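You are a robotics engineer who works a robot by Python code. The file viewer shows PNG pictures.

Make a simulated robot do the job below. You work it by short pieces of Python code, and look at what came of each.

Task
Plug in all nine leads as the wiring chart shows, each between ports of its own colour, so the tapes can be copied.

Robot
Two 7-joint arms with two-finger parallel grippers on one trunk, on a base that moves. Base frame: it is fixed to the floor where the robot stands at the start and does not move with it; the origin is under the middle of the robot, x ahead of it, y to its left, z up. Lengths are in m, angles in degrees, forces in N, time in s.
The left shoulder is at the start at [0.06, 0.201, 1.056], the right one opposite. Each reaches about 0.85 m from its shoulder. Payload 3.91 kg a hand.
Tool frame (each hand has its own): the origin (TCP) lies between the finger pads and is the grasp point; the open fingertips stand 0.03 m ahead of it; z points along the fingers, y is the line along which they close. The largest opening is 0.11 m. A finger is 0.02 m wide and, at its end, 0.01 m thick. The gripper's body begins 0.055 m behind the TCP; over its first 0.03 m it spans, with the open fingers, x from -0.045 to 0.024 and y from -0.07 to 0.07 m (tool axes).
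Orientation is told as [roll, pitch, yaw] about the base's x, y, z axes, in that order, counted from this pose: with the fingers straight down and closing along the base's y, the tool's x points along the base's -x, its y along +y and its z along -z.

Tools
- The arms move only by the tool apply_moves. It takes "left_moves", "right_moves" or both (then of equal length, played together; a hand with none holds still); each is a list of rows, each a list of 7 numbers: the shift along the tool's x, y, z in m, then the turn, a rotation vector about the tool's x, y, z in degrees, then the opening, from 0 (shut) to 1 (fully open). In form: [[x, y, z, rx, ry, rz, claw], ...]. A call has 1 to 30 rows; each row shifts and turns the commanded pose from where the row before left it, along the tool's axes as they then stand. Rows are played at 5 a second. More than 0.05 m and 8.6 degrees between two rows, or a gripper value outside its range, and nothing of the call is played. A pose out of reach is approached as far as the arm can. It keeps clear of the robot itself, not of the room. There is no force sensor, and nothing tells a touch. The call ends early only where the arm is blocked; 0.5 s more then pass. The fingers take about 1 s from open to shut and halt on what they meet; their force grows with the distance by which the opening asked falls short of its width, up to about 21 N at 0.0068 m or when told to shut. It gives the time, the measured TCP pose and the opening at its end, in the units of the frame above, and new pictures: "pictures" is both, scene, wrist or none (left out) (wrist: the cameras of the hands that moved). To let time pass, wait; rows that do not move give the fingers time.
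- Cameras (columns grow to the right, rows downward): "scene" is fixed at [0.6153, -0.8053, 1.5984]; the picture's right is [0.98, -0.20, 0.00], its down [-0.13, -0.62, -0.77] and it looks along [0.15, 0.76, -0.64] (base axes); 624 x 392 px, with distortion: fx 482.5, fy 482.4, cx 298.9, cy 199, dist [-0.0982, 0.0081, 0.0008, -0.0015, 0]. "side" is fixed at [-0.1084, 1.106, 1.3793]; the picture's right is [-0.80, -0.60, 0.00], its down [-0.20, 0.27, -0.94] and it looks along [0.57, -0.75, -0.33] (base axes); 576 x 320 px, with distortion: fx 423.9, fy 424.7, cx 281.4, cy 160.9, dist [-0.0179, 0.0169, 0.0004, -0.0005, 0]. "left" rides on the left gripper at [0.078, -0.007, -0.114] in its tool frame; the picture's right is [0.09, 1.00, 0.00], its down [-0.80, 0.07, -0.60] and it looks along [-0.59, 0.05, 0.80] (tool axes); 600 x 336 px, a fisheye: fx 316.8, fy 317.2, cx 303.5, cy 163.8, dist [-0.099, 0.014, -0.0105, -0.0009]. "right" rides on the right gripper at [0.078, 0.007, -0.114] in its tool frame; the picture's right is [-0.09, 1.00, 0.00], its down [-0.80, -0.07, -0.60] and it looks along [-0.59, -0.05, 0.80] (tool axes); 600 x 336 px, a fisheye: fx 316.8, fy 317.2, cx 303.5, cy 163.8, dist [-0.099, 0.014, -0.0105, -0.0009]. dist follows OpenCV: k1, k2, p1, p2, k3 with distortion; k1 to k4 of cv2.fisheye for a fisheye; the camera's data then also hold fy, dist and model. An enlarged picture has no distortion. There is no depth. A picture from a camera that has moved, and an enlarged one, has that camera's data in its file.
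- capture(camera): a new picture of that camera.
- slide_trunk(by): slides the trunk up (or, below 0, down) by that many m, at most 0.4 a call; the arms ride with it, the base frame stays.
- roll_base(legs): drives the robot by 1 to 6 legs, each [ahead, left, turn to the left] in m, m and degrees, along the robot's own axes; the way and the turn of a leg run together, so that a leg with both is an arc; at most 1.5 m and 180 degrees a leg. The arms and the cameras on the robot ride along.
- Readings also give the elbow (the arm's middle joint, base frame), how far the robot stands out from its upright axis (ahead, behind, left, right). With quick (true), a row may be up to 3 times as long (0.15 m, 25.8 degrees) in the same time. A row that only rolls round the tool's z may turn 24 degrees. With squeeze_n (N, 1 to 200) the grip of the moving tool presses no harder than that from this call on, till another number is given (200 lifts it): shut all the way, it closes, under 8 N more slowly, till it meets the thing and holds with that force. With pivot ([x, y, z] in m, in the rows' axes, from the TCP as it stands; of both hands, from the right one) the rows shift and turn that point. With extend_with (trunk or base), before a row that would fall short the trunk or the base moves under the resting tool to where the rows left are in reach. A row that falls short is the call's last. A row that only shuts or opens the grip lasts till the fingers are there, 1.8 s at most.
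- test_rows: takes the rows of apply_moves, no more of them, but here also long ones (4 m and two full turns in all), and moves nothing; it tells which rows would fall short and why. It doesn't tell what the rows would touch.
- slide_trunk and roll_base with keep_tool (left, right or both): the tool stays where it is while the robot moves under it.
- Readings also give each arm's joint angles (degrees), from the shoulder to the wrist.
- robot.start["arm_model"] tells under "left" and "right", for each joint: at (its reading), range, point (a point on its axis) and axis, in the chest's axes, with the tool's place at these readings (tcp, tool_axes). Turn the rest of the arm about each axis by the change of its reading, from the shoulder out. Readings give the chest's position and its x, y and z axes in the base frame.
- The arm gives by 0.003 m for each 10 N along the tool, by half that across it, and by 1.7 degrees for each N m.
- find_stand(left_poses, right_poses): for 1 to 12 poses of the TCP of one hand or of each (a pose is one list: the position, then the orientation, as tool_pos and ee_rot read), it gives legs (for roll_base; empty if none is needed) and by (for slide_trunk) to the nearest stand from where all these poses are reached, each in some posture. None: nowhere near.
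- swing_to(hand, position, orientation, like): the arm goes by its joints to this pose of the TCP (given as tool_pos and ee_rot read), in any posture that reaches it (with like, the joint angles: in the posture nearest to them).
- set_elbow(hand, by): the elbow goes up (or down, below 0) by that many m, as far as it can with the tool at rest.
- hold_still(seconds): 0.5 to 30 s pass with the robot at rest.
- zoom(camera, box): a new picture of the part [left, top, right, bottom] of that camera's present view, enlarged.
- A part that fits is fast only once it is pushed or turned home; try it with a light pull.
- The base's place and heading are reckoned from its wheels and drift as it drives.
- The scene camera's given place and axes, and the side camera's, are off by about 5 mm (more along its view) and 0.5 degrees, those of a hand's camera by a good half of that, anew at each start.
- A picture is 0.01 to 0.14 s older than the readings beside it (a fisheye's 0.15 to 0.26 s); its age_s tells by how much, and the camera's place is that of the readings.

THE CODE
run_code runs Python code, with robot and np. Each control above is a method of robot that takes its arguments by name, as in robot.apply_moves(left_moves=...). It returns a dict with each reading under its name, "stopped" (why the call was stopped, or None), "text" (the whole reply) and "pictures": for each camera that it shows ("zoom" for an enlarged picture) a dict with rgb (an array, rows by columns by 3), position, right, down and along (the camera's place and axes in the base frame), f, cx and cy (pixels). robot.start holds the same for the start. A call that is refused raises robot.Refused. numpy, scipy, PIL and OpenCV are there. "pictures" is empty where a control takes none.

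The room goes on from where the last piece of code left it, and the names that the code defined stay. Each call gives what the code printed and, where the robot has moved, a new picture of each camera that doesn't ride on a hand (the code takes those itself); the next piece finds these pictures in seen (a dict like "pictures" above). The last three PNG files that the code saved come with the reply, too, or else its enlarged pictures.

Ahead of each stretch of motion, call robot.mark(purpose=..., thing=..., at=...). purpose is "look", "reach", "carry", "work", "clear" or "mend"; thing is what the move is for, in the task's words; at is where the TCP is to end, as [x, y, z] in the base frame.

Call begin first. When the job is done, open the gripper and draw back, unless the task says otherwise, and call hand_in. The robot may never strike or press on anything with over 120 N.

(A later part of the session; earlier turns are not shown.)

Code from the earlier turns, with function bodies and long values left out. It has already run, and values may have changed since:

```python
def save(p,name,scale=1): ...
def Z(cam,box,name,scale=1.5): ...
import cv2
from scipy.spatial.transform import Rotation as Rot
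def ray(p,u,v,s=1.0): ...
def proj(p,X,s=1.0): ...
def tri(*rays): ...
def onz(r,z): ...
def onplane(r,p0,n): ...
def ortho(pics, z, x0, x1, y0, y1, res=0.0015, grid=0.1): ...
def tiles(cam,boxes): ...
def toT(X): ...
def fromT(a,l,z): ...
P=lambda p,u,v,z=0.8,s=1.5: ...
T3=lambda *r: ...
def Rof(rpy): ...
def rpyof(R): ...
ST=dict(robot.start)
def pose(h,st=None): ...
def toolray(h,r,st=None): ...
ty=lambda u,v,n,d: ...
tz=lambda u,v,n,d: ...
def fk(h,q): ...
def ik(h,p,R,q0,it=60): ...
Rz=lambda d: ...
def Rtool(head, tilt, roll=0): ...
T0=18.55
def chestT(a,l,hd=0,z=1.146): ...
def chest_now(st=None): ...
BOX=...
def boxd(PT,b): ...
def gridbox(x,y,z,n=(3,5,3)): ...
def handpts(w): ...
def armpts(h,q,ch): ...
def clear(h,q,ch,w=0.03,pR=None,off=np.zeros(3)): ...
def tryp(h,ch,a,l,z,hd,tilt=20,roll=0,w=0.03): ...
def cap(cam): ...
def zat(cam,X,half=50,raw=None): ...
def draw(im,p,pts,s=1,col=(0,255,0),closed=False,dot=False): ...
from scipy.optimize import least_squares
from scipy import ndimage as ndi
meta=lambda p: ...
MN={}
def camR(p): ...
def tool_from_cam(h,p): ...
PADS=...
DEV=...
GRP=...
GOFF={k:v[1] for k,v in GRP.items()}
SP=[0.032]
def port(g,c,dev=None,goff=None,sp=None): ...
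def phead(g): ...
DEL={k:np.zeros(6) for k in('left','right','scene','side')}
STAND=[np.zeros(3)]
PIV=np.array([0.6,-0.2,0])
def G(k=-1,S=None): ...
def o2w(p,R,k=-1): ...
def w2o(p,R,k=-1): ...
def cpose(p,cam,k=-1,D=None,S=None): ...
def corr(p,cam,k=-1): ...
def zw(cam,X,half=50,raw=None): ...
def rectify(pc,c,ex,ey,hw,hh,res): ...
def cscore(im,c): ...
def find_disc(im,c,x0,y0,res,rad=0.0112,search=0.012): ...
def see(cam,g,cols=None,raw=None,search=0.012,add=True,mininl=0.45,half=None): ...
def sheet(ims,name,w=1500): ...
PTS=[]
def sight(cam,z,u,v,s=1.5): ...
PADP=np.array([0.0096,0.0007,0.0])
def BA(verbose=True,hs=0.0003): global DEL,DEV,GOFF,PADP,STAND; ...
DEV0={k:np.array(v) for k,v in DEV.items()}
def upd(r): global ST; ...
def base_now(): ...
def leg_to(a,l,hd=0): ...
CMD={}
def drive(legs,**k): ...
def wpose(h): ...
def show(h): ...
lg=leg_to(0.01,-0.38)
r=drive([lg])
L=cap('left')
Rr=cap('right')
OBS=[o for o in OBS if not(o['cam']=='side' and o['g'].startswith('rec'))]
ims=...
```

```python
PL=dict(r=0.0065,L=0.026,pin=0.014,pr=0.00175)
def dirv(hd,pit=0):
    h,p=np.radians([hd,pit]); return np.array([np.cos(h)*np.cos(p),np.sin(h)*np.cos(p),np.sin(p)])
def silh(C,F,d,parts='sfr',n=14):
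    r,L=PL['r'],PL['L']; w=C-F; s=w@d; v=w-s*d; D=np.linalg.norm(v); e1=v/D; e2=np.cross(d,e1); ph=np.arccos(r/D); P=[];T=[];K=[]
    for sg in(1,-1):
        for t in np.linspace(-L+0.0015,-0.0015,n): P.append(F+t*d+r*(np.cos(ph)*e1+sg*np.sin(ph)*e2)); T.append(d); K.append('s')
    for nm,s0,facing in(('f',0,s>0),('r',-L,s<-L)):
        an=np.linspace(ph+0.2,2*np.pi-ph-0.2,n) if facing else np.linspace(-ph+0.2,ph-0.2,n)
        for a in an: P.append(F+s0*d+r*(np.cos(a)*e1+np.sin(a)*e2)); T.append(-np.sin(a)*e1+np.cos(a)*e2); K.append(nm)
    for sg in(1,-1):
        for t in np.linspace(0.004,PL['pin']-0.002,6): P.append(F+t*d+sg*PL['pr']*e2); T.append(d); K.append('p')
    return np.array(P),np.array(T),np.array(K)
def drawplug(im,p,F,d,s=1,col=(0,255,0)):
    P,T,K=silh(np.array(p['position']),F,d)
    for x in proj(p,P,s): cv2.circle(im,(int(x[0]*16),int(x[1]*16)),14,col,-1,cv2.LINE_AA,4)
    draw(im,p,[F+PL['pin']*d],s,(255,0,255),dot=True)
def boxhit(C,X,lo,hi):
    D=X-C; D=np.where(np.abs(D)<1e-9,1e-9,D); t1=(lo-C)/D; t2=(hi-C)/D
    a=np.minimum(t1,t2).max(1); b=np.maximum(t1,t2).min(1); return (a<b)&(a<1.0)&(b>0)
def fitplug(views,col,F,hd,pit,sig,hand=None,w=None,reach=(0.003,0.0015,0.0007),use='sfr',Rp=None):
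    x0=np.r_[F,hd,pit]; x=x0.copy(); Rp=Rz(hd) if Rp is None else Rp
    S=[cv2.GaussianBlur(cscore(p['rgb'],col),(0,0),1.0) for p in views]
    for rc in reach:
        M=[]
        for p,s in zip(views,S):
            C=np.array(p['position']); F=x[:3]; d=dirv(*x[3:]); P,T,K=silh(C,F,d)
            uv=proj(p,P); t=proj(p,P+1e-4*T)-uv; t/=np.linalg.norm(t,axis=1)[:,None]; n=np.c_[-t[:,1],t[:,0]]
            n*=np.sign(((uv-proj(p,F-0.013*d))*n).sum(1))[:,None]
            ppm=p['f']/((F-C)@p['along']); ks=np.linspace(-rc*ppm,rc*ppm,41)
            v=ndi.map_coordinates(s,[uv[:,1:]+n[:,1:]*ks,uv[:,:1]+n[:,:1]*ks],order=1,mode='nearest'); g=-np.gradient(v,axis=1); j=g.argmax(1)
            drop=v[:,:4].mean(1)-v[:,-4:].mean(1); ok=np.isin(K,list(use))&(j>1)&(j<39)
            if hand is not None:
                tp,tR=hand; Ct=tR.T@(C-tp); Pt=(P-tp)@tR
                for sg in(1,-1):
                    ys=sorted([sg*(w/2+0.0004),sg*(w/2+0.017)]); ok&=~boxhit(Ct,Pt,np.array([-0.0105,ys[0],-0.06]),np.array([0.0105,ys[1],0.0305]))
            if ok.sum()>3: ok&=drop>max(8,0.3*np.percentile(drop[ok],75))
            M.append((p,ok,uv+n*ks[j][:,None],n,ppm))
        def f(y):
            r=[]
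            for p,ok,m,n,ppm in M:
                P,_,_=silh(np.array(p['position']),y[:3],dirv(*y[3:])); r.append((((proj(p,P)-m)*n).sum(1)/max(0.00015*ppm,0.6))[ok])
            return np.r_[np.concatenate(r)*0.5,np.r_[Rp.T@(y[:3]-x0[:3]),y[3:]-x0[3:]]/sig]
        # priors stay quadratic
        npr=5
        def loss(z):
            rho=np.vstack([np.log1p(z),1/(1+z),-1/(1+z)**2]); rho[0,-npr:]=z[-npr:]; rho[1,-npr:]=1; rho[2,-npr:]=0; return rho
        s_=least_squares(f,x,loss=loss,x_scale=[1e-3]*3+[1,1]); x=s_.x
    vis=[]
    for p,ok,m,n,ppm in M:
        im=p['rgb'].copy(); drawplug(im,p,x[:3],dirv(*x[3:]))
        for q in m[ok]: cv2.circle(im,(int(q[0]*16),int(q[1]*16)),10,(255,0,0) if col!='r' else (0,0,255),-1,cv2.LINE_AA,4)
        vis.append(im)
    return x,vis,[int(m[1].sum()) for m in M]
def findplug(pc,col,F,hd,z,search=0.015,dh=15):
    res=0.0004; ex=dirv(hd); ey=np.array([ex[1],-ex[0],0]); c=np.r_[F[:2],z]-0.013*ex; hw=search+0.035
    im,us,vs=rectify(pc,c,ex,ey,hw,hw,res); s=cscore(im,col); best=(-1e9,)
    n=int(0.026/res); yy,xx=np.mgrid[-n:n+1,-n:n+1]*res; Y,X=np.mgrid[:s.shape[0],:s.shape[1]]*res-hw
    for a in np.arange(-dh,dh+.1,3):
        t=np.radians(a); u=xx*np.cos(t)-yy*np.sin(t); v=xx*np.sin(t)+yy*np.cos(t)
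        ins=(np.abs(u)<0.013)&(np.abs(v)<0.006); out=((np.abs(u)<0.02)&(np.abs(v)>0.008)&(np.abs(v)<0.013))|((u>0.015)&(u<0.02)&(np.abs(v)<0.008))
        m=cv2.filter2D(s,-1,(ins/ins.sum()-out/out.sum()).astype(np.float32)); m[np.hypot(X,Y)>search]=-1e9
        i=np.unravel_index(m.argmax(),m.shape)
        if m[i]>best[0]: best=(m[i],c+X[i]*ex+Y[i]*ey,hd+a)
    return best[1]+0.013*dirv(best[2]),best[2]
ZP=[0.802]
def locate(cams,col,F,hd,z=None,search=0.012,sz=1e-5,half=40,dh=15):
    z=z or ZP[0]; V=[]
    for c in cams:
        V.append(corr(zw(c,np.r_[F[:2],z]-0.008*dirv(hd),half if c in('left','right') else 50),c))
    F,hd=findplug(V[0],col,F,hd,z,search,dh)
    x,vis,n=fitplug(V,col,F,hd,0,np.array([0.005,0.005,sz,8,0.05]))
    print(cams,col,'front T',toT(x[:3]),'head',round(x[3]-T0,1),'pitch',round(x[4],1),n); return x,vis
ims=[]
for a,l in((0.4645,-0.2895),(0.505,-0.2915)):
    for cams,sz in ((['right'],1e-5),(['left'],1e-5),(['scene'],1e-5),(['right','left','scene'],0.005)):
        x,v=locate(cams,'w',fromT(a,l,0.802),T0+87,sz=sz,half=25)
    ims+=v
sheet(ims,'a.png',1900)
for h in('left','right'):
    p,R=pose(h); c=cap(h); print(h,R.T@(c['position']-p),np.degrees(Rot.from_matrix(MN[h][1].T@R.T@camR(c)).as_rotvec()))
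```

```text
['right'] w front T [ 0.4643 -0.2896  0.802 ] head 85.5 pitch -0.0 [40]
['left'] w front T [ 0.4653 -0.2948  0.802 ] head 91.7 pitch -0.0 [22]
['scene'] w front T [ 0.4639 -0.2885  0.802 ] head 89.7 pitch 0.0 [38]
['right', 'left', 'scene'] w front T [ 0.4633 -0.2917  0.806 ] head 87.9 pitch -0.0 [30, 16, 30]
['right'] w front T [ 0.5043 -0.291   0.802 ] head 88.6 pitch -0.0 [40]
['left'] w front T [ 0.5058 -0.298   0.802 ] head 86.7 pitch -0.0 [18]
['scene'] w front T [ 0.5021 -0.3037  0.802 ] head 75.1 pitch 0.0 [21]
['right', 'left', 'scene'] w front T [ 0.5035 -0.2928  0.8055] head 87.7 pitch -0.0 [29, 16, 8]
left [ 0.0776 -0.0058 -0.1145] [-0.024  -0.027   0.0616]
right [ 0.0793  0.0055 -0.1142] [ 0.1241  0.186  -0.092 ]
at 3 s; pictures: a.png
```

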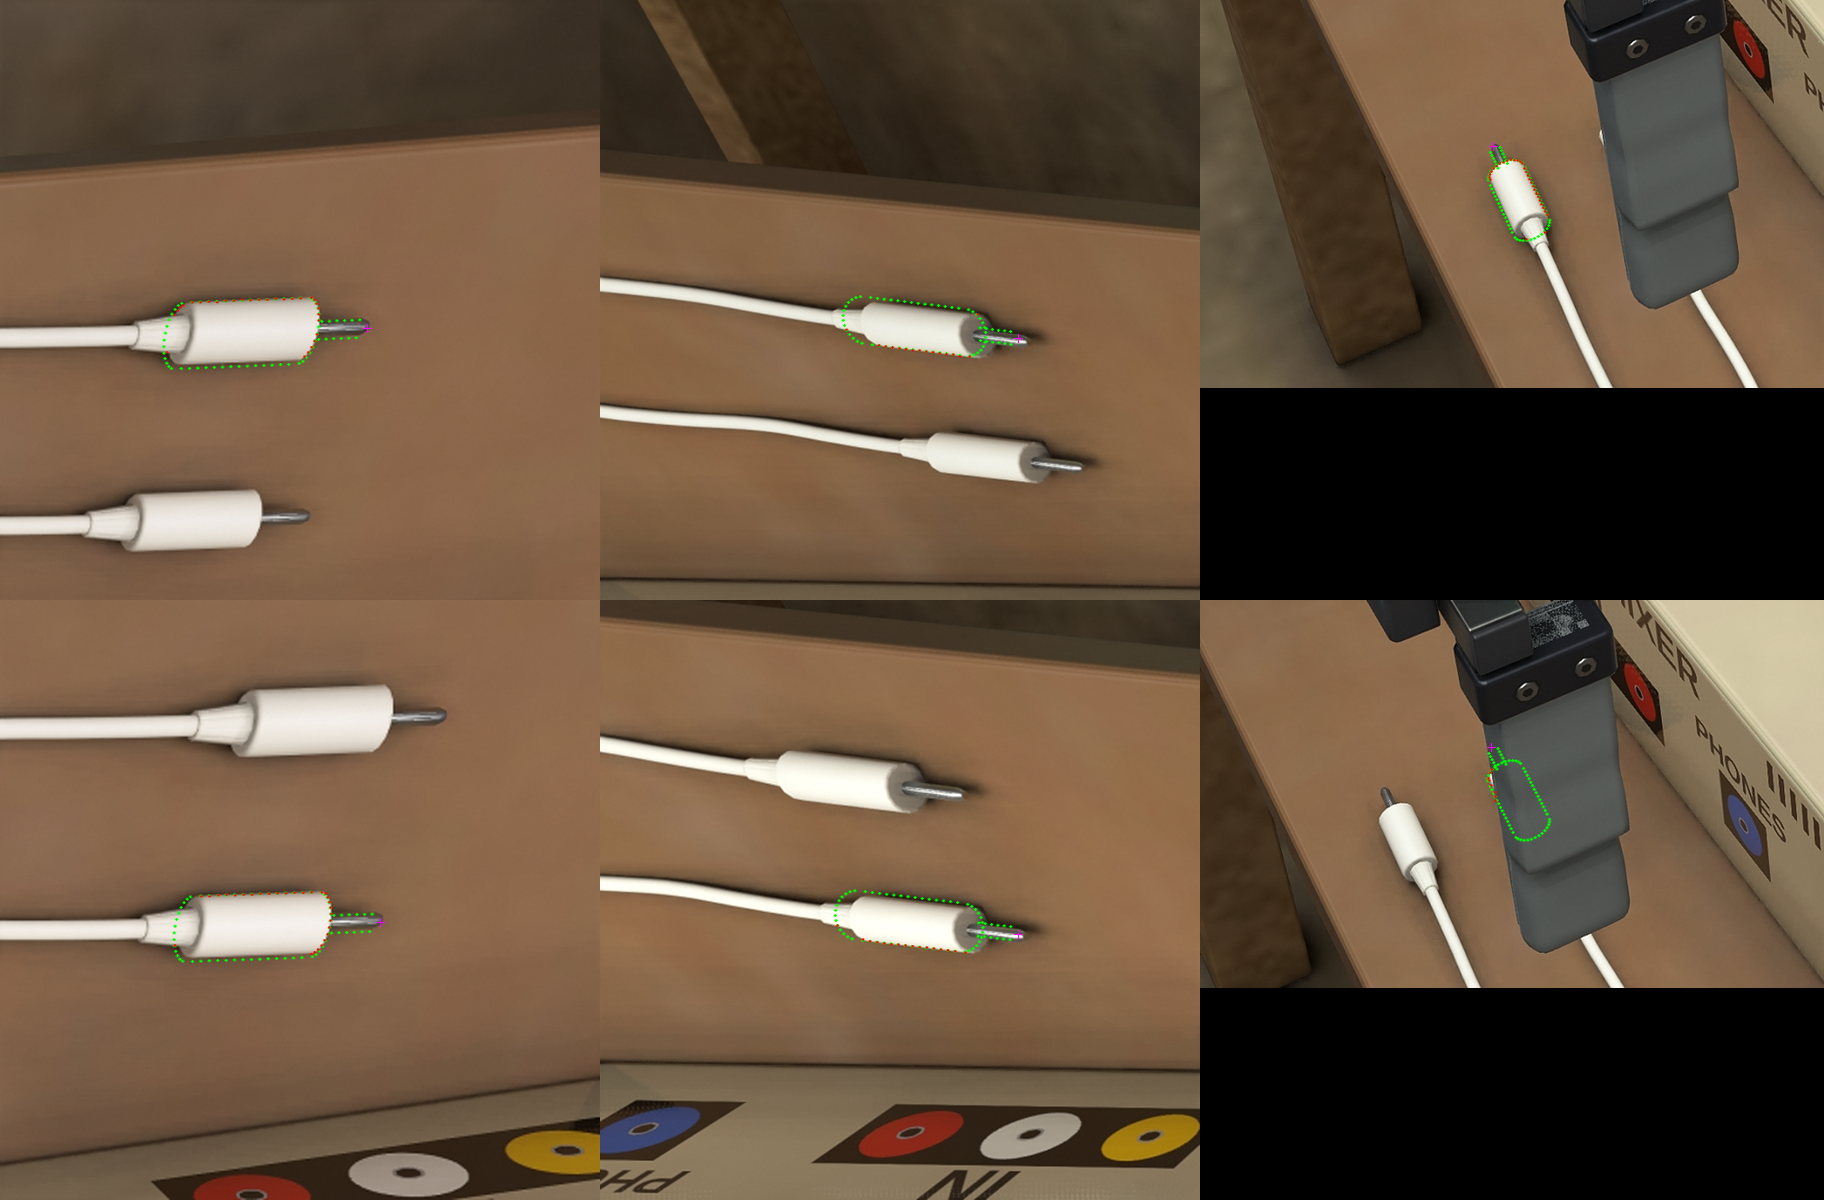

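```python
PL.update(r=0.006,L=0.0235)
ims=[]
for a,l in((0.4645,-0.2895),(0.505,-0.2915)):
    x,v=locate(['right'],'w',fromT(a,l,0.802),T0+87,half=18); ims+=v
for a,l in((0.4567,0.177),(0.4973,0.178)):
    x,v=locate(['left'],'w',fromT(a,l,0.802),T0+90,half=22); ims+=v
sheet([cv2.resize(i[130:470,:],None,fx=1.5,fy=1.5) for i in ims],'a.png',1900)
```

```text
['right'] w front T [ 0.4639 -0.2893  0.802 ] head 88.1 pitch 0.0 [46]
['right'] w front T [ 0.5042 -0.2906  0.802 ] head 88.0 pitch 0.0 [47]
['left'] w front T [0.4594 0.1788 0.802 ] head 92.2 pitch -0.0 [50]
['left'] w front T [0.5    0.1804 0.802 ] head 91.7 pitch -0.0 [50]
at 3 s; pictures: a.png
```

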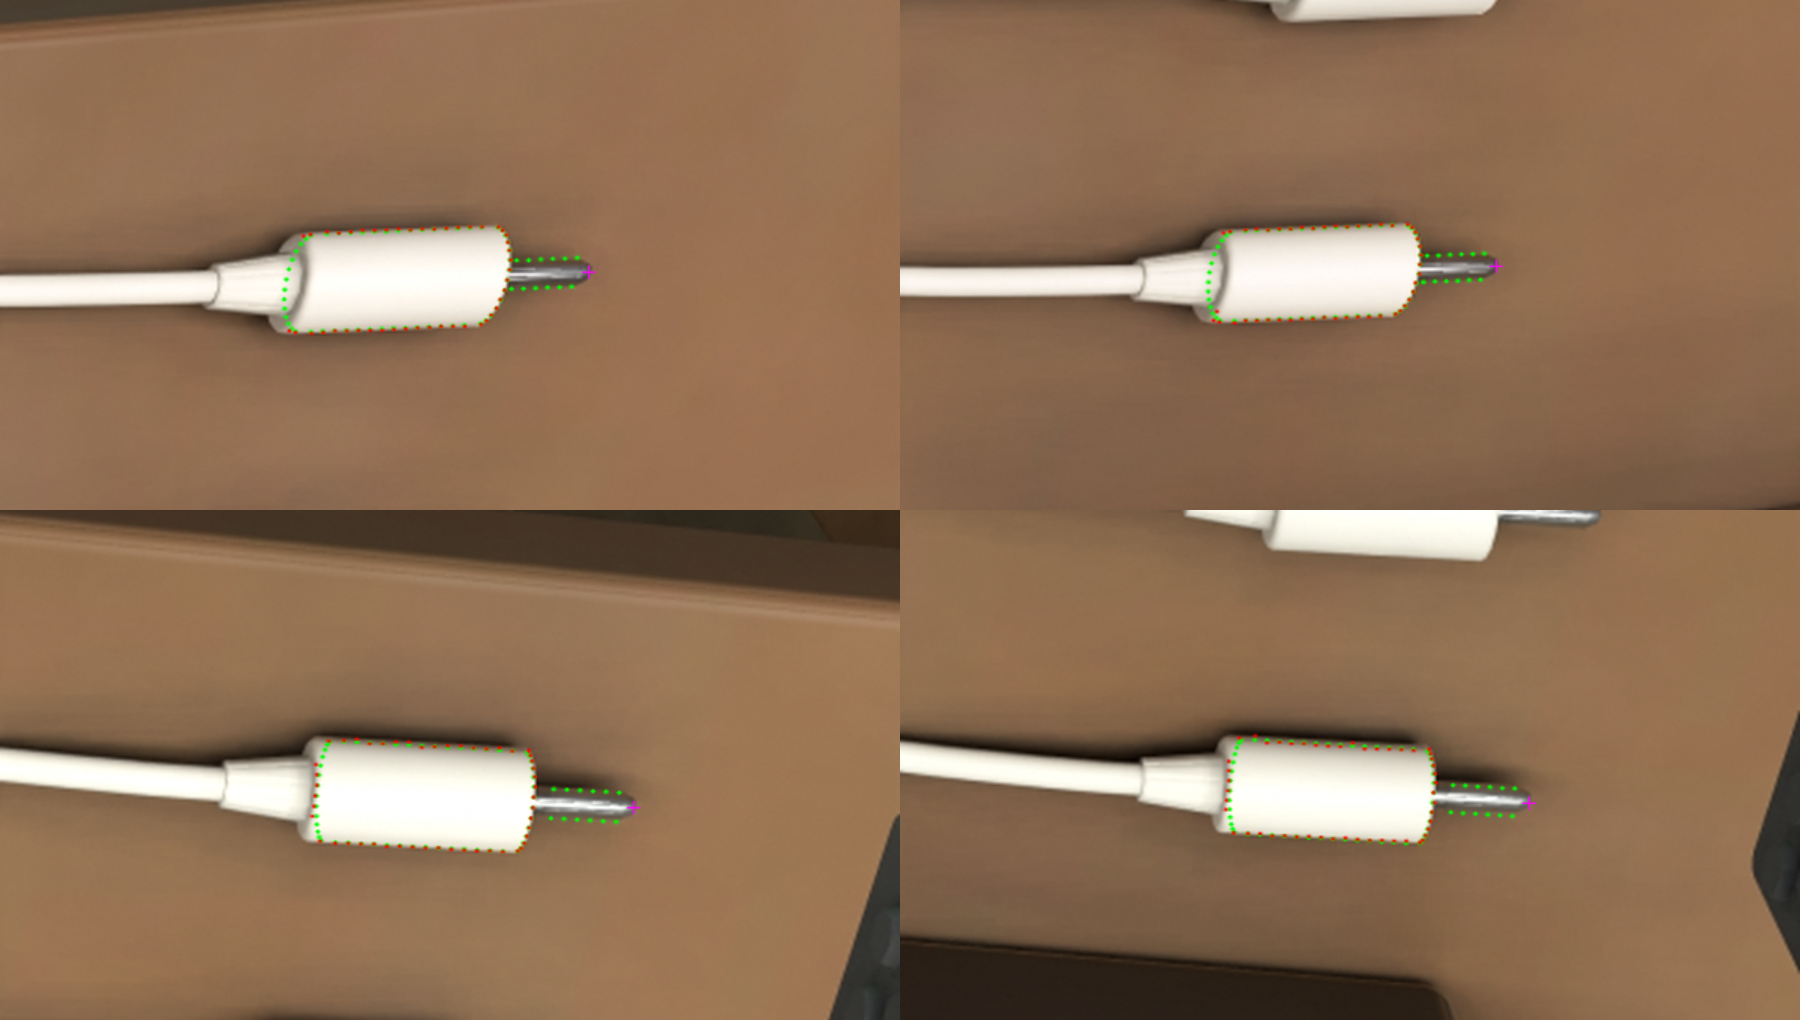

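```python
import inspect
PL.update(r=0.0061,L=0.025)
from scipy.spatial.transform import Slerp
def cur(h,raw=None):
    raw=raw or cap(h); return o2w(*tool_from_cam(h,raw))
def dense(p0,wps,blend=0.35):
    P=[p0[0]]+[w[0] for w in wps]; Rs=Rot.from_matrix(np.array([p0[1]]+[w[1] for w in wps])); n=len(P); sl=Slerp(np.arange(n),Rs); P=np.array(P)
    lin=lambda u:(np.array([np.interp(u,np.arange(n),P[:,i]) for i in range(3)]))
    out=[]
    for u in np.linspace(0,n-1,80*(n-1)+1):
        k=int(round(u))
        if 0<k<n-1 and abs(u-k)<blend:
            t=(u-k+blend)/(2*blend); p=(1-t)**2*lin(k-blend)+2*t*(1-t)*P[k]+t*t*lin(k+blend)
        else: p=lin(u)
        out.append((p,sl(u).as_matrix(),u))
    return out
def timed(D,N=None,v=0.04,w=7.5):
    P=np.array([d[0] for d in D]); Rs=Rot.from_matrix(np.array([d[1] for d in D])); U=np.array([d[2] for d in D])
    ds=np.maximum(np.linalg.norm(np.diff(P,axis=0),axis=1)/v,np.degrees((Rs[:-1].inv()*Rs[1:]).magnitude())/w)+1e-9; s=np.r_[0,np.cumsum(ds)]
    if N is None: return int(np.ceil(s[-1]+(2.0 if s[-1]>1.5 else 0.5)))
    k=np.arange(N)+0.5; sp=np.minimum(1,np.minimum(k+0.25,N-k+0.25)/2.2); t=np.cumsum(sp)/sp.sum()*s[-1]; t=np.minimum(t,s[-1])
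    sl=Slerp(s,Rs); return [(np.array([np.interp(x,s,P[:,i]) for i in range(3)]),sl(x).as_matrix(),np.interp(x,s,U)) for x in t]
GRIP=dict(left=1.0,right=1.0)
def rows_of(p0,seq,g):
    rows=[];p,R=p0
    for (q,S,u),gg in zip(seq,g):
        rows.append([*map(float,R.T@(q-p)),*map(float,np.degrees(Rot.from_matrix(R.T@S).as_rotvec())),float(gg)]); p,R=q,S
    return rows
def check(h,seq,w):
    ch=o2w(*chest_now()); q=np.array(ST[h+'_joint angles']); A=[];H=[];E=0
    for (p,R,u),ww in zip(seq,w):
        q,e=ik(h,ch[1].T@(p-ch[0]),ch[1].T@R,q); a,b=clear(h,q,ch,ww*0.11,(p,R)); A.append(a);H.append(b);E=max(E,e)
    return q,E,min(A),min(H)
def go(left=None,right=None,gl=None,gr=None,v=0.04,w=7.5,dry=False,start=None,N=None,tail=0,**kw):
    W={h:x for h,x in(('left',left),('right',right)) if x}; gg=dict(left=gl,right=gr)
    S={h:(start or {}).get(h) or cur(h) for h in W}; D={h:dense(S[h],W[h]) for h in W}
    N=N or max(timed(D[h],None,v,w) for h in W); rows={}; seqs={}
    for h in W:
        seq=timed(D[h],N,v,w); g1=GRIP[h] if gg[h] is None else gg[h]/0.11; seqs[h]=seq
        g=np.linspace(GRIP[h],g1,min(N,max(2,int(N*0.7)))+1)[1:]; g=np.r_[g,[g1]*(N-len(g))]
        rows[h]=rows_of(S[h],seq,g)+[[0.]*6+[float(g1)]]*tail
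        q,E,a,b=check(h,seq,np.maximum(g,0.11)); print(h,'rows',N,'ik',round(E,4),'q',np.round(q).astype(int).tolist(),'arm',float(a[0]),a[1],'hand',float(b[0]),b[1])
    if dry:
        if N+tail<=30: print(robot.test_rows(**{h+'_moves':rows[h] for h in W})['text'])
        return seqs
    n=N+tail
    for i in range(0,n,30):
        r=upd(robot.apply_moves(**{h+'_moves':rows[h][i:i+30] for h in W},**kw))
        if r['stopped']: break
    for h in W:
        GRIP[h]=rows[h][-1][6]; p,R=wpose(h); print(h,'err mm',((p-W[h][-1][0])*1e3).round(1),'deg',np.degrees(Rot.from_matrix(R@W[h][-1][1].T).as_rotvec()).round(2)); show(h)
    return r
def inhand(tilt,depth=0.0054,back=0.021):
    t=np.radians(tilt); d=np.array([-np.cos(t),0,np.sin(t)]); u=np.array([-np.sin(t),0,-np.cos(t)])
    return np.array([0.0097,0,0.0298])+back*d+depth*u,d
def pickpose(x,tilt=27,depth=0.0054,back=0.021,roll=0):
    R=Rtool(x[3],tilt,roll); return x[:3]-R@inhand(tilt,depth,back)[0],R
def backoff(P,d=0.05,up=0.0): return P[0]-d*P[1][:,2]+[0,0,up],P[1]
xn,_=locate(['right'],'w',fromT(0.4645,-0.2895,0.802),T0+88,half=18)
xf,_=locate(['right'],'w',fromT(0.505,-0.2895,0.802),T0+88,half=18)
Pn=pickpose(xn); _=go(right=[backoff(Pn,0.04)],gr=0.034,dry=True)
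save(np.zeros((8,8,3),np.uint8),'a.png')
```

```text
['right'] w front T [ 0.4639 -0.2894  0.802 ] head 88.0 pitch 0.0 [48]
['right'] w front T [ 0.5043 -0.2907  0.802 ] head 87.8 pitch 0.0 [48]
right rows 15 ik 0.0 q [0, 55, 27, 100, -34, 29, -41] arm 0.075 mix hand 0.04 mix
every row is in reach
at 3 s; pictures: scene, side, a.png
```

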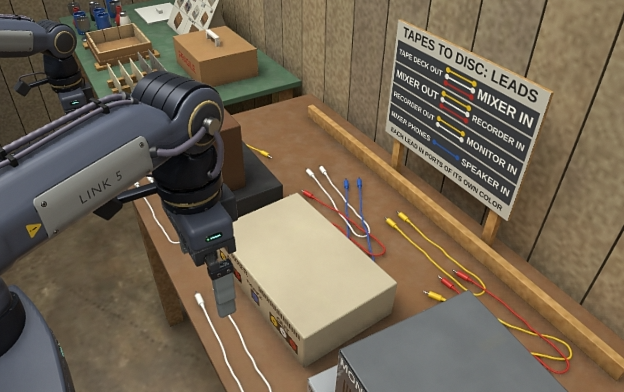

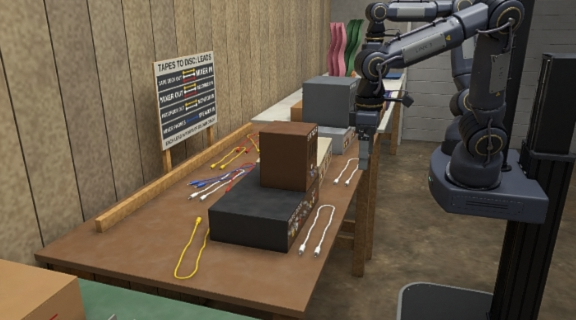

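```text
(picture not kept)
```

```python
def locate1(cam,col,F,hd,z=None,search=0.012,half=40,dh=15,hand=False,sz=1e-5):
    z=z or ZP[0]; zr=zw(cam,np.r_[F[:2],z]-0.008*dirv(hd),half); V=corr(zr,cam)
    F,hd=findplug(V,col,F,hd,z,search,dh)
    hp=dict(hand=o2w(*tool_from_cam(cam,zr)),w=ST[cam+'_grip_width']) if cam in('left','right') else {}
    x,vis,n=fitplug([V],col,F,hd,0,np.array([0.005,0.005,sz,8,0.05]),**hp)
    u,v=proj(V,x[:3])[0]
    print(cam,col,'front T',toT(x[:3]),'head',round(x[3]-T0,1),n); return x,vis[0],sight(cam,zr,u,v,1)
sn=[locate1('right','w',xn[:3],xn[3],half=18)[2]]; sf=[locate1('right','w',xf[:3],xf[3],half=18)[2]]
robot.mark(purpose='reach',thing='white lead, first plug',at=Pn[0].round(3).tolist())
r=go(right=[backoff(Pn,0.04)],gr=0.034)
x1,v1,s1=locate1('right','w',xn[:3],xn[3],half=50)
Rr=cap('right'); sheet([cv2.resize(Rr['rgb'],None,fx=1.6,fy=1.6),v1],'a.png',1700)
```

```text
right w front T [ 0.4639 -0.2893  0.802 ] head 88.0 [48]
right w front T [ 0.5043 -0.2907  0.802 ] head 87.8 [48]
right rows 15 ik 0.0 q [0, 55, 27, 100, -34, 29, -41] arm 0.075 mix hand 0.04 mix
right err mm [ 1.4  0.4 -0.7] deg [-0.14 -0.23 -0.23]
right T [ 0.4638 -0.3335  0.8625] rpy [ -0.2 -26.8 106.4] w 0.0337 q [-1.0, 54.7, 26.5, 100.7, -34.0, 28.1, -40.7] chest z 1.0555 t 6.7
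right w front T [ 0.463 -0.286  0.802] head 87.3 [43]
at 7 s; pictures: scene, side, a.png
```

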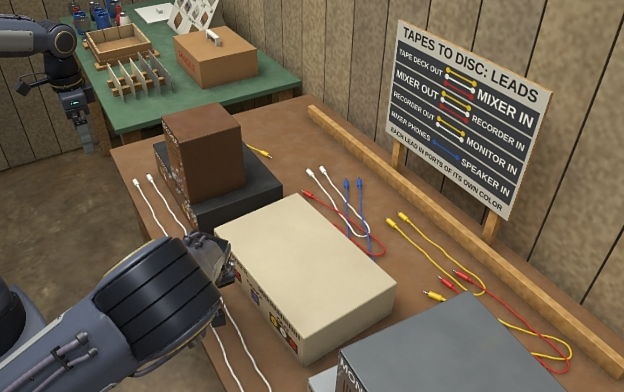

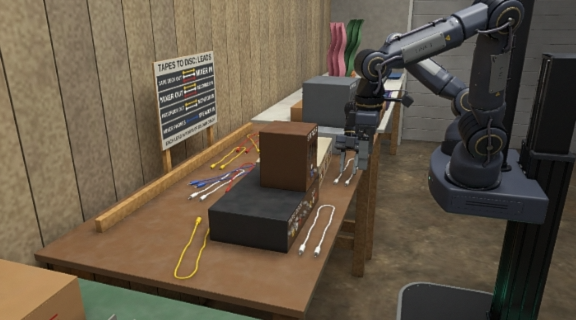

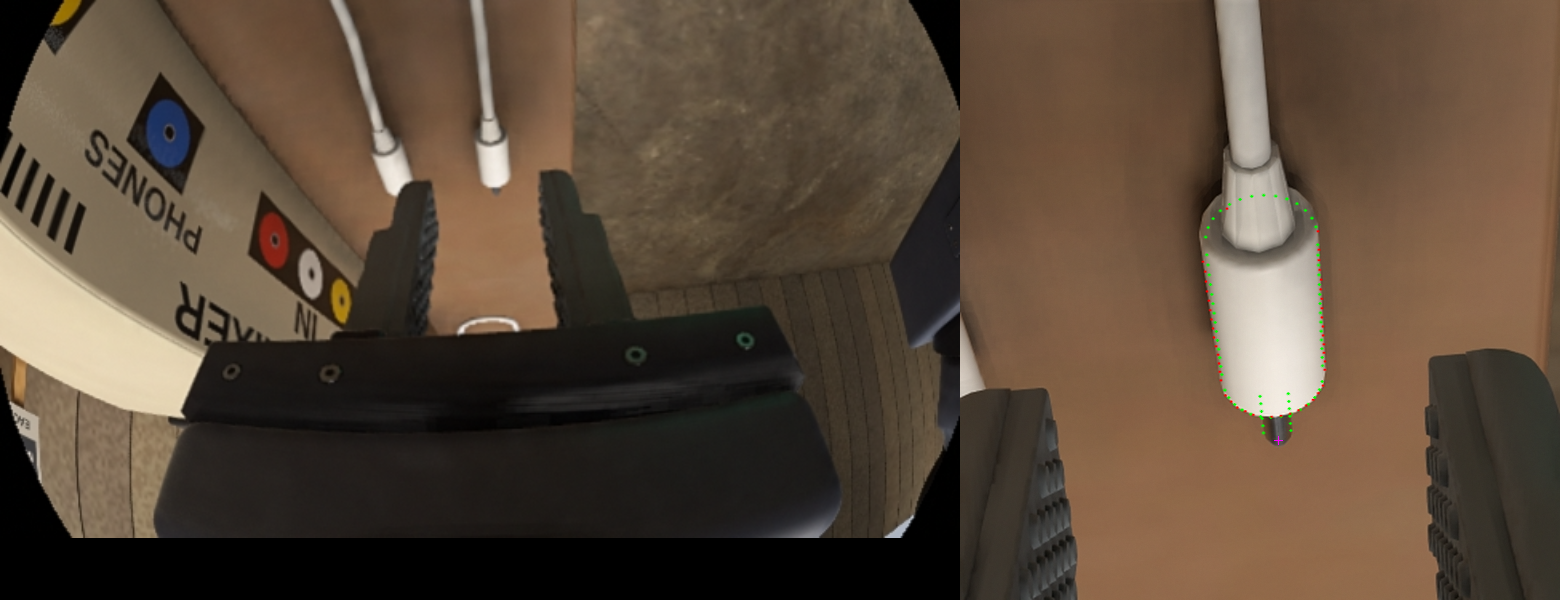

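```python
def BA(verbose=True,hs=0.0005,rs=0.1):
    global DEV,GOFF,DEL,STAND,PADP
    dk=list(DEV); gk=[g for g in GRP if GRP[g][1]!=0]; ck=list(DEL); allo=OBS+sum(PTS,[])
    pics=sorted({o['pic'] for o in allo if o['cam'] in('left','right')}); pi={p:i for i,p in enumerate(pics)}
    def rr(o):
        t,R=cpose(o['m'],o['cam'],o['k']); d=R@np.r_[o['xy'],1]; return t,d/np.linalg.norm(d)
    P0=[tri(*[rr(o) for o in s])[0] for s in PTS]
    x0=np.r_[np.ravel([DEV[k] for k in dk]),[GOFF[g] for g in gk],SP[0],np.ravel([DEL[k] for k in ck]),np.ravel(STAND[1:]),PADP,np.ravel(P0),np.zeros(6*len(pics))]
    CR=np.array([camR(o['m']) for o in allo]); CT=np.array([o['m']['position'] for o in allo]); XY=np.array([o['xy'] for o in allo])
    ci=np.array([ck.index(o['cam']) for o in allo]); si=np.array([o['k'] if o['cam'] in('left','right') else 0 for o in allo]); pj=np.array([pi.get(o['pic'],len(pics)) for o in allo])
    sig=np.array([(0.0004 if o['cam'] in('left','right') else 0.0005)/(o.get('q',0.5)**1.5)*(2 if o['cam']=='side' else 1) for o in allo])
    pti=np.array([i for i,s in enumerate(PTS) for _ in s],int); pk=sorted({(o['g'],o['c']) for o in OBS}); oi=np.array([pk.index((o['g'],o['c'])) for o in OBS])
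    PJ=np.array([ck.index(p[0]) for p in PADS]); PM=np.array([MN[p[0]][1] for p in PADS]); PT_=np.array([MN[p[0]][0] for p in PADS]); PA=np.array([p[1:4] for p in PADS],float); PXY=np.array([p[4] for p in PADS])
    def un(x):
        dev={k:x[4*j:4*j+4] for j,k in enumerate(dk)}; i=4*len(dk)
        go={g:0. for g in GRP}; go.update({g:x[i+j] for j,g in enumerate(gk)}); i+=len(gk); sp=x[i]; i+=1
        D=x[i:i+24].reshape(4,6); i+=24; n=len(STAND)-1; S=np.vstack([np.zeros(3),x[i:i+3*n].reshape(n,3)]); i+=3*n
        pp=x[i:i+3]; i+=3; P=x[i:i+3*len(PTS)].reshape(-1,3); i+=3*len(PTS); N=np.vstack([x[i:].reshape(-1,6),np.zeros(6)])
        return dev,go,sp,D,S,pp,P,N
    def f(x,full=False):
        dev,go,sp,D,S,pp,P,N=un(x)
        X=np.vstack([np.array([port(g,c,dev,go,sp) for g,c in pk])[oi],P[pti]])
        RD=Rot.from_rotvec(D[:,3:]).as_matrix(); GR=Rot.from_rotvec(S*[0,0,1]).as_matrix(); GT=PIV-GR@PIV+S*[1,1,0]
        Xo=np.einsum('nji,nj->ni',GR[si],X-GT[si])-CT-N[pj,:3]; Xo=Xo-np.cross(N[pj,3:],Xo)
        c=np.einsum('nji,nj->ni',RD[ci],np.einsum('nji,nj->ni',CR,Xo)-D[ci,:3])
        e=c[:,:2]/c[:,2:]-XY
        if full: return e*c[:,2:]
        r=[(e/sig[:,None]).ravel(),N[:-1,:3].ravel()/hs,N[:-1,3:].ravel()/np.radians(rs)]
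        Q=np.c_[PA[:,2]*pp[0],PA[:,0]*(PA[:,1]/2+pp[1]),np.full(len(PA),0.03+pp[2])]-PT_
        cc=np.einsum('nji,nj->ni',RD[PJ],np.einsum('nji,nj->ni',PM,Q)-D[PJ,:3]); r.append((cc[:,:2]/cc[:,2:]-PXY)/0.0015)
        r.append((pp-[0.0097,0.0006,-0.0002])/[0.0004,0.0004,0.0003])
        for j,k in enumerate(ck): r.append(D[j]/(np.r_[[0.003]*3,[0.005]*3] if j<2 else np.r_[0.005,0.005,0.01,[0.009]*3]))
        r.append((np.diff(S,axis=0)/[0.01,0.01,0.015]).ravel())
        for k in dk: r.append((dev[k]-DEV0[k])/[0.02,0.02,0.01,3])
        r.append([(go[g]-GRP[g][1])/0.03 for g in gk]); r.append([(sp-0.032)/0.00005,(dev['deck'][2]-dev['mix'][2])/0.001,(dev['rec'][2]-dev['mix'][2])/0.001])
        return np.concatenate([np.ravel(a) for a in r])
    s=least_squares(f,x0,loss='soft_l1',f_scale=2.5,x_scale='jac',max_nfev=25)
    dev,go,sp,D,S,pp,P,N=un(s.x); DEV={k:list(v) for k,v in dev.items()}; GOFF=go; SP[0]=sp; DEL={k:D[j] for j,k in enumerate(ck)}; STAND=list(S); PADP=pp
    e=f(s.x,True)*1e3
    if verbose:
        print('cost',round(s.cost,1),'n',len(allo),'rms mm',{k:round(float(np.sqrt((e[ci==j]**2).mean())),2) for j,k in enumerate(ck) if (ci==j).any()},'noise',(N[:-1,:3].std(0)*1e3).round(2),np.degrees(N[:-1,3:].std(0)).round(2),'pad',pp*1e3)
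        for k in ck: print(k,(DEL[k][:3]*1e3).round(2),np.degrees(DEL[k][3:]).round(2))
        for k in dk: print(k,toT(DEV[k][:3]),round(DEV[k][3]-T0,2))
        print({g:float(round(GOFF[g],4)) for g in gk},'stand',STAND[-1])
    return P,e,N
ims=[see('right','mix_ph'),see('right','mix_in')]
sn.append(s1); PTS.append(sn)
P_,e_,N_=BA(); print(toT(P_))
p,R=cur('right'); zp=zw('right',p+R@[0,0,0.025],55); zc_=corr(zp,'right'); im=np.clip(zp['rgb']*1.8,0,255).astype(np.uint8); w=ST['right_grip_width']
for sg in(-1,1): draw(im,zc_,[p+R@np.array([x*PADP[0],sg*(w/2+PADP[1]),z+PADP[2]]) for x,z in((1,0),(1,.03),(-1,.03),(-1,0))])
sheet([cv2.resize(im,None,fx=1.5,fy=1.5)]+ims,'a.png',1800)
```

```text
right mix_ph [('b', 1.09, -0.08, 11.28, 1.0)]
right mix_in [('y', -0.8, 0.58, 11.27, 0.82), ('w', -0.29, 0.42, 11.22, 1.0), ('r', 0.05, 0.25, 11.25, 1.0)]
cost 20.0 n 84 rms mm {'left': 0.1, 'right': 0.08, 'scene': 0.28, 'side': 0.4} noise [0.15 0.48 0.51] [0.05 0.05 0.09] pad [ 9.4427  0.2469 -0.1307]
left [0.46 0.56 3.67] [0.04 0.11 0.25]
right [-1.67 -1.92 -3.69] [-0.05  0.31  0.15]
scene [-1.57 -0.86 -0.35] [ 0.01 -0.04  0.33]
side [ 0.46 -0.93 -0.06] [-0.04 -0.    0.2 ]
deck [ 0.5284 -0.0707  0.8332] -0.02
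spk [ 0.5281 -0.0487  0.9286] 0.0
mix [ 0.5492 -0.2737  0.8338] 4.58
rec [ 0.5337 -0.6788  0.8339] -3.42
mon [ 0.5287 -0.7588  0.9291] -3.2
{'deck_in': -0.1803, 'mix_ph': 0.1035, 'mix_out': 0.2066, 'rec_out': 0.1352} stand [ 0.003  -0.0052  0.002 ]
[[ 0.4655 -0.2759  0.8029]
 [ 0.5062 -0.2778  0.8018]
 [ 0.4577  0.1913  0.8029]
 [ 0.4983  0.1923  0.8022]
 [ 0.8941 -0.0132  0.8017]
 [ 0.9557 -0.2904  0.8022]
 [ 0.9963 -0.2882  0.8017]
 [ 0.9635 -0.1095  0.8016]
 [ 0.9979 -0.1229  0.8022]
 [ 0.4639 -0.2905  0.8053]]
at 7 s; pictures: a.png
```

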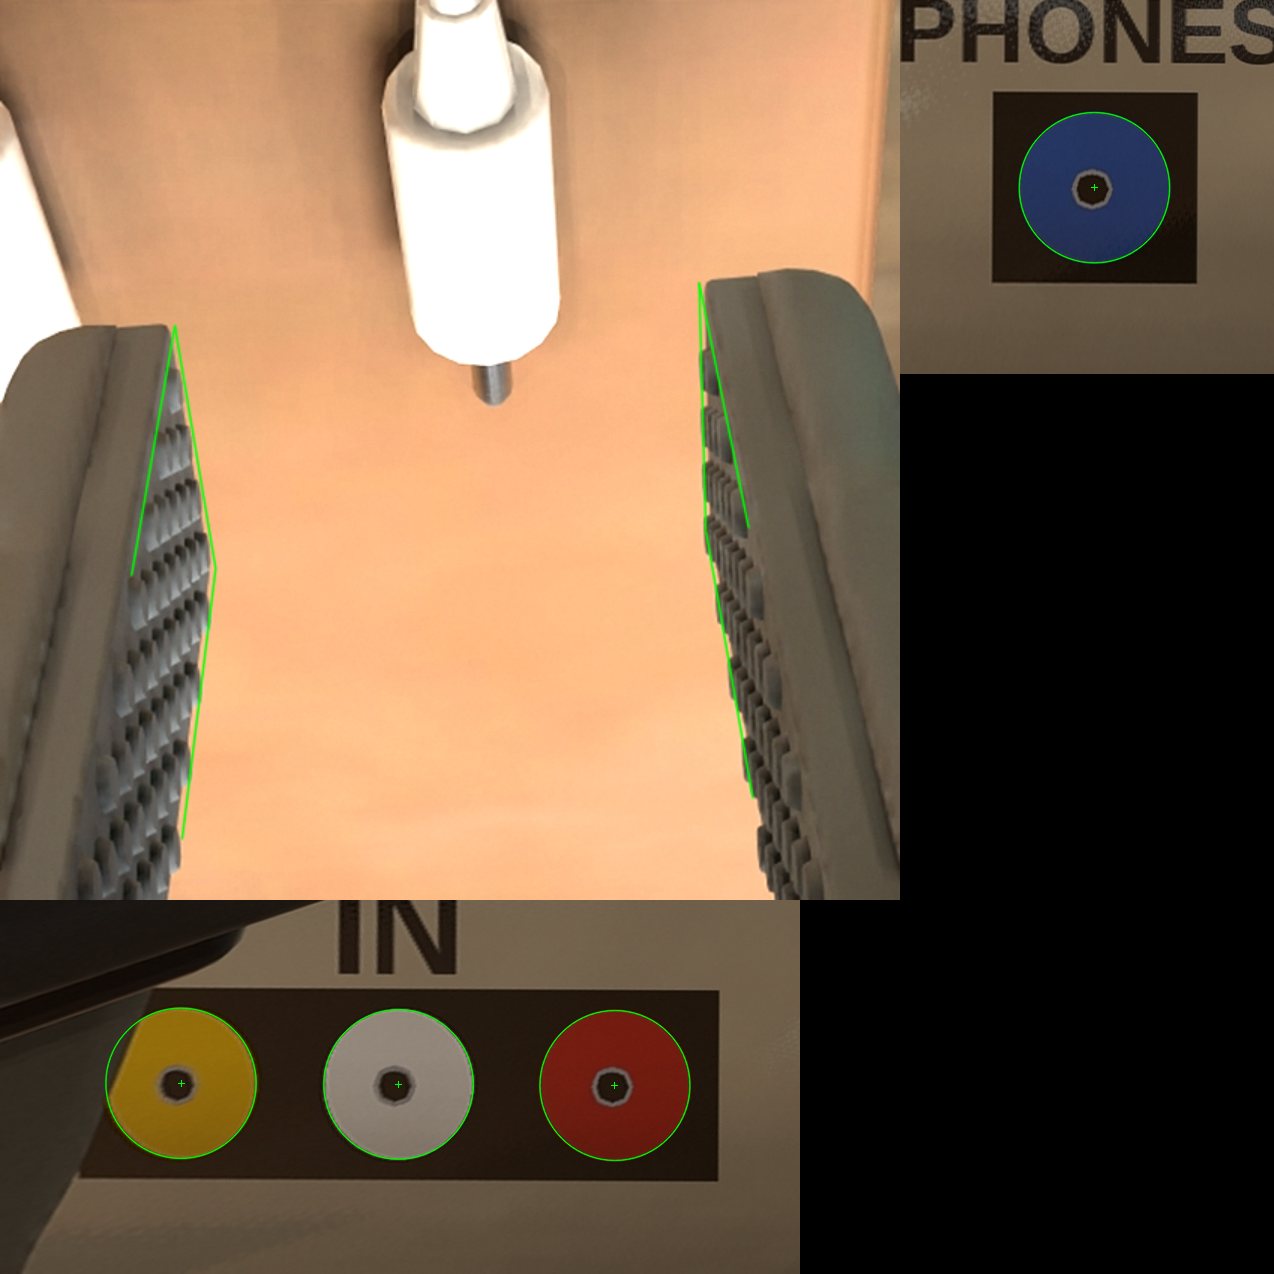

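```python
PADS+=[('right',sg,0.034,1,np.array([((u+.5)/1.5-.5-zp['cx'])/zp['f'],((v+.5)/1.5-.5-zp['cy'])/zp['f']])) for sg,u,v in((-1,169,324),(1,706,281))]
t=np.radians(phead('mix_ph')); ex=np.array([np.sin(t),-np.cos(t),0]); c=port('mix_ph','b')+[0,0,-0.02]
zq=corr(zw('right',c,90),'right'); im,us,vs=rectify(zq,c,ex,np.array([0,0,-1.]),0.04,0.035,0.0001); im=np.clip(im*1.6,0,255).astype(np.uint8)
for z in np.arange(0.79,0.81,0.002):
    y=int((c[2]-z+0.035)/0.0001); im[y,:60]=(0,255,0); cv2.putText(im,'%.3f'%z,(62,y+4),0,0.45,(0,255,0),1)
ims=[im]
V=[corr(zw(c_,xn[:3]-0.008*dirv(xn[3]),hf),c_) for c_,hf in(('right',45),('left',18),('side',30))]
for r_ in (0.006,0.00625,0.0065):
    PL['r']=r_
    x,vis,n=fitplug(V[:1],'w',np.r_[x1[:2],0.802],x1[3],0,np.array([0.01,0.01,0.01,8,0.05]),reach=(0.002,0.001,0.0006,0.0005)); print(r_,toT(x[:3]),x[3:],n)
PL['r']=0.0061
for zz,col in((0.802,(0,255,0)),(0.806,(255,0,0))):
    x,vis,n=fitplug(V[:1],'w',np.r_[x1[:2],zz],x1[3],0,np.array([0.01,0.01,1e-5,8,0.05]),reach=(0.003,0.002,0.001,0.0006)); print(toT(x[:3]))
    for p in V:
        p.setdefault('vis',cv2.resize(p['rgb'],None,fx=1.0,fy=1.0)); drawplug(p['vis'],p,x[:3],dirv(*x[3:]),col=col)
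sheet(ims+[p['vis'] for p in V],'a.png',1500)
```

```text
0.006 [ 0.4634 -0.2939  0.8082] [106.4974  -0.0013] [48]
0.00625 [ 0.4637 -0.2897  0.8049] [106.52     0.0023] [49]
0.0065 [ 0.464  -0.2836  0.8003] [106.504    0.0025] [47]
[ 0.4639 -0.2852  0.802 ]
[ 0.4636 -0.2911  0.806 ]
at 7 s; pictures: a.png
```

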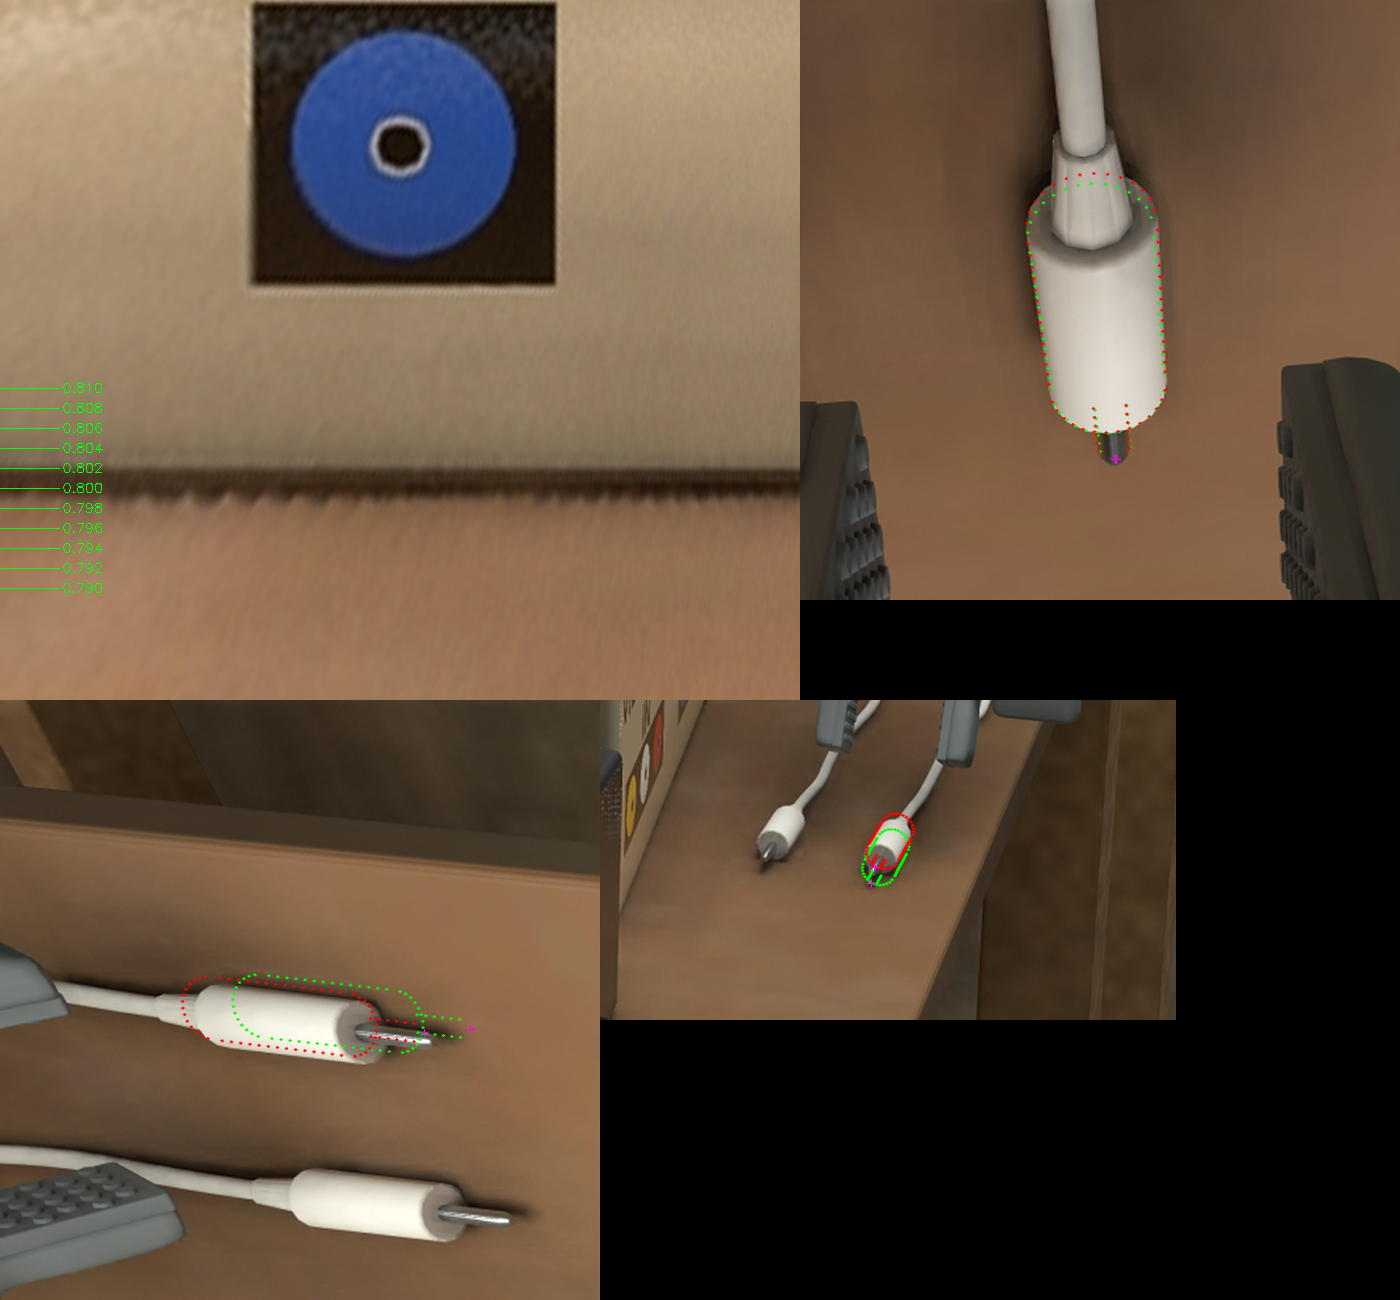

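```python
PL.update(r=0.00625,L=0.0255); ZP[0]=0.805
for k in('deck','mix','rec'): BOX[k]=BOX[k][:6]+(0.899,)
BOX['table']=BOX['table'][:6]+(0.799,); BOX['rec']=(0.64,-0.783,-3.4,0.11,0.172,0.79,0.899); BOX['mon']=(0.635,-0.815,-3.3,0.11,0.125,0.89,1.085)
NOISE={}
def key(p,cam): return (cam,len(STAND)-1,tuple(np.round(p['position'],4)))
def denoise(p,cam):
    n=NOISE.get(key(p,cam))
    if n is None: return p
    R=Rot.from_rotvec(n[3:]).as_matrix()@camR(p); q=dict(p); q.update(position=np.array(p['position'])+n[:3],right=R[:,0],down=R[:,1],along=R[:,2]); return q
def corr(p,cam,k=-1):
    t,R=cpose(denoise(p,cam),cam,k); q=dict(p); q.update(position=t,right=R[:,0],down=R[:,1],along=R[:,2]); return q
_tfc=tool_from_cam
def tool_from_cam(h,p): return _tfc(h,denoise(p,h))
def refine(cam,raw=None,hs=0.0005,rs=0.1):
    raw=raw or cap(cam); k=key(raw,cam); O=[o for o in OBS if o['pic']==k]
    if not O: return
    def f(n,full=False):
        NOISE[k]=n; c=corr(O[0]['m'],cam); X=np.array([port(o['g'],o['c']) for o in O])-c['position']; d=X@c['along']
        e=np.c_[X@c['right']/d,X@c['down']/d]-np.array([o['xy'] for o in O])
        if full: return e*d[:,None]*1e3
        return np.r_[(e/np.array([0.0004/o['q']**1.5 for o in O])[:,None]).ravel(),n[:3]/hs,n[3:]/np.radians(rs)]
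    s=least_squares(f,np.zeros(6),x_scale=1e-3,loss='soft_l1',f_scale=3); e=f(s.x,True); print('refine',cam,(s.x[:3]*1e3).round(2),np.degrees(s.x[3:]).round(2),'res',np.abs(e).max().round(2))
def locate1(cam,col,F,hd,z=None,search=0.012,half=40,dh=15,sz=1e-5):
    z=z or ZP[0]; zr=zw(cam,np.r_[F[:2],z]-0.008*dirv(hd),half); V=corr(zr,cam)
    F,hd=findplug(V,col,F,hd,z,search,dh)
    hp=dict(hand=o2w(*tool_from_cam(cam,zr)),w=ST[cam+'_grip_width']) if cam in('left','right') else {}
    x,vis,n=fitplug([V],col,F,hd,0,np.array([0.005,0.005,sz,8,0.05]),reach=(0.003,0.0015,0.0008,0.0006),**hp)
    u,v=proj(V,x[:3])[0]
    print(cam,col,'front T',toT(x[:3]),'head',round(x[3]-T0,1),n); return x,vis[0],sight(cam,zr,u,v,1)
PTS[:]=PTS[4:9]
_=BA(); refine('right')
x1,v1,s1=locate1('right','w',xn[:3],xn[3],half=50,sz=0.0005)
Pn=pickpose(x1,27,0.0055)
def grip(h,w,n=1,**kw):
    r=upd(robot.apply_moves(**{h+'_moves':[[0.]*6+[w/0.11]]*n},**kw)); GRIP[h]=w/0.11; print(h,'width',ST[h+'_grip_width']); return r
r=go(right=[Pn],v=0.015)
r=grip('right',0.0)
def inview(h,col,tilt=27,depth=0.0055,back=0.021,others=(),sig=(0.002,0.0003,0.001,1,3),half=50,Ft=None,dt=None):
    p,R=cur(h)
    if Ft is None: Ft,dt=inhand(tilt,depth,back)
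    F=p+R@Ft; d=R@dt; hd=np.degrees(np.arctan2(d[1],d[0])); pit=np.degrees(np.arcsin(d[2]))
    V=[corr(zw(h,F-0.012*d,half),h)]
    Rp=np.c_[d,R[:,1],np.cross(d,R[:,1])]
    x,vis,n=fitplug(V,col,F,hd,pit,np.array(sig),hand=(p,R),w=2*PL['r'],Rp=Rp,reach=(0.002,0.001,0.0006,0.0005))
    print(h,'in hand: dF(along,side,up) mm',(Rp.T@(x[:3]-F)*1e3).round(2),'dyaw',round(x[3]-hd,2),'dpitch',round(x[4]-pit,2),n)
    return R.T@(x[:3]-p),R.T@dirv(*x[3:]),vis[0]
Ft,dt,v2=inview('right','w')
zl_=zw('left',x1[:3],20); zs_=zw('side',x1[:3],30)
sheet([cv2.resize(v2,None,fx=1.4,fy=1.4),zl_['rgb'],zs_['rgb']],'a.png',1500)
```

```text
cost 17.3 n 72 rms mm {'left': 0.06, 'right': 0.05, 'scene': 0.11, 'side': 0.4} noise [0.1  0.52 0.45] [0.04 0.06 0.06] pad [ 9.4808  0.4427 -0.1093]
left [0.44 0.65 3.12] [0.05 0.12 0.21]
right [-1.56 -1.84 -4.12] [-0.04  0.27  0.17]
scene [-1.58 -0.06 -1.04] [ 0.03 -0.01  0.42]
side [-0.72 -1.03  0.67] [-0.02  0.05  0.25]
deck [ 0.5288 -0.0714  0.8333] -0.1
spk [ 0.5286 -0.0494  0.9288] 0.0
mix [ 0.5491 -0.2745  0.8341] 4.47
rec [ 0.5328 -0.6797  0.8342] -3.54
mon [ 0.5278 -0.7599  0.9292] -3.2
{'deck_in': -0.1805, 'mix_ph': 0.1035, 'mix_out': 0.2066, 'rec_out': 0.1353} stand [ 0.003  -0.0058  0.0002]
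refine right [-0.09  0.79 -0.68] [-0.09  0.   -0.03] res 0.07
right w front T [ 0.4639 -0.2864  0.8046] head 87.8 [31]
right rows 5 ik 0.0001 q [-4, 60, 23, 98, -36, 24, -39] arm 0.055 mix hand 0.025 table
right err mm [ 1.1 -0.9  1.4] deg [-0.15  0.14 -0.12]
right T [ 0.4637 -0.3135  0.8315] rpy [  0.2 -26.9 106.1] w 0.0336 q [-3.8, 59.9, 23.7, 98.5, -35.3, 24.8, -39.2] chest z 1.0555 t 8.4
right width 0.0107
right in hand: dF(along,side,up) mm [-1.64 -0.12 -1.28] dyaw -0.11 dpitch -0.68 [24]
at 9 s; pictures: scene, side, a.png
```

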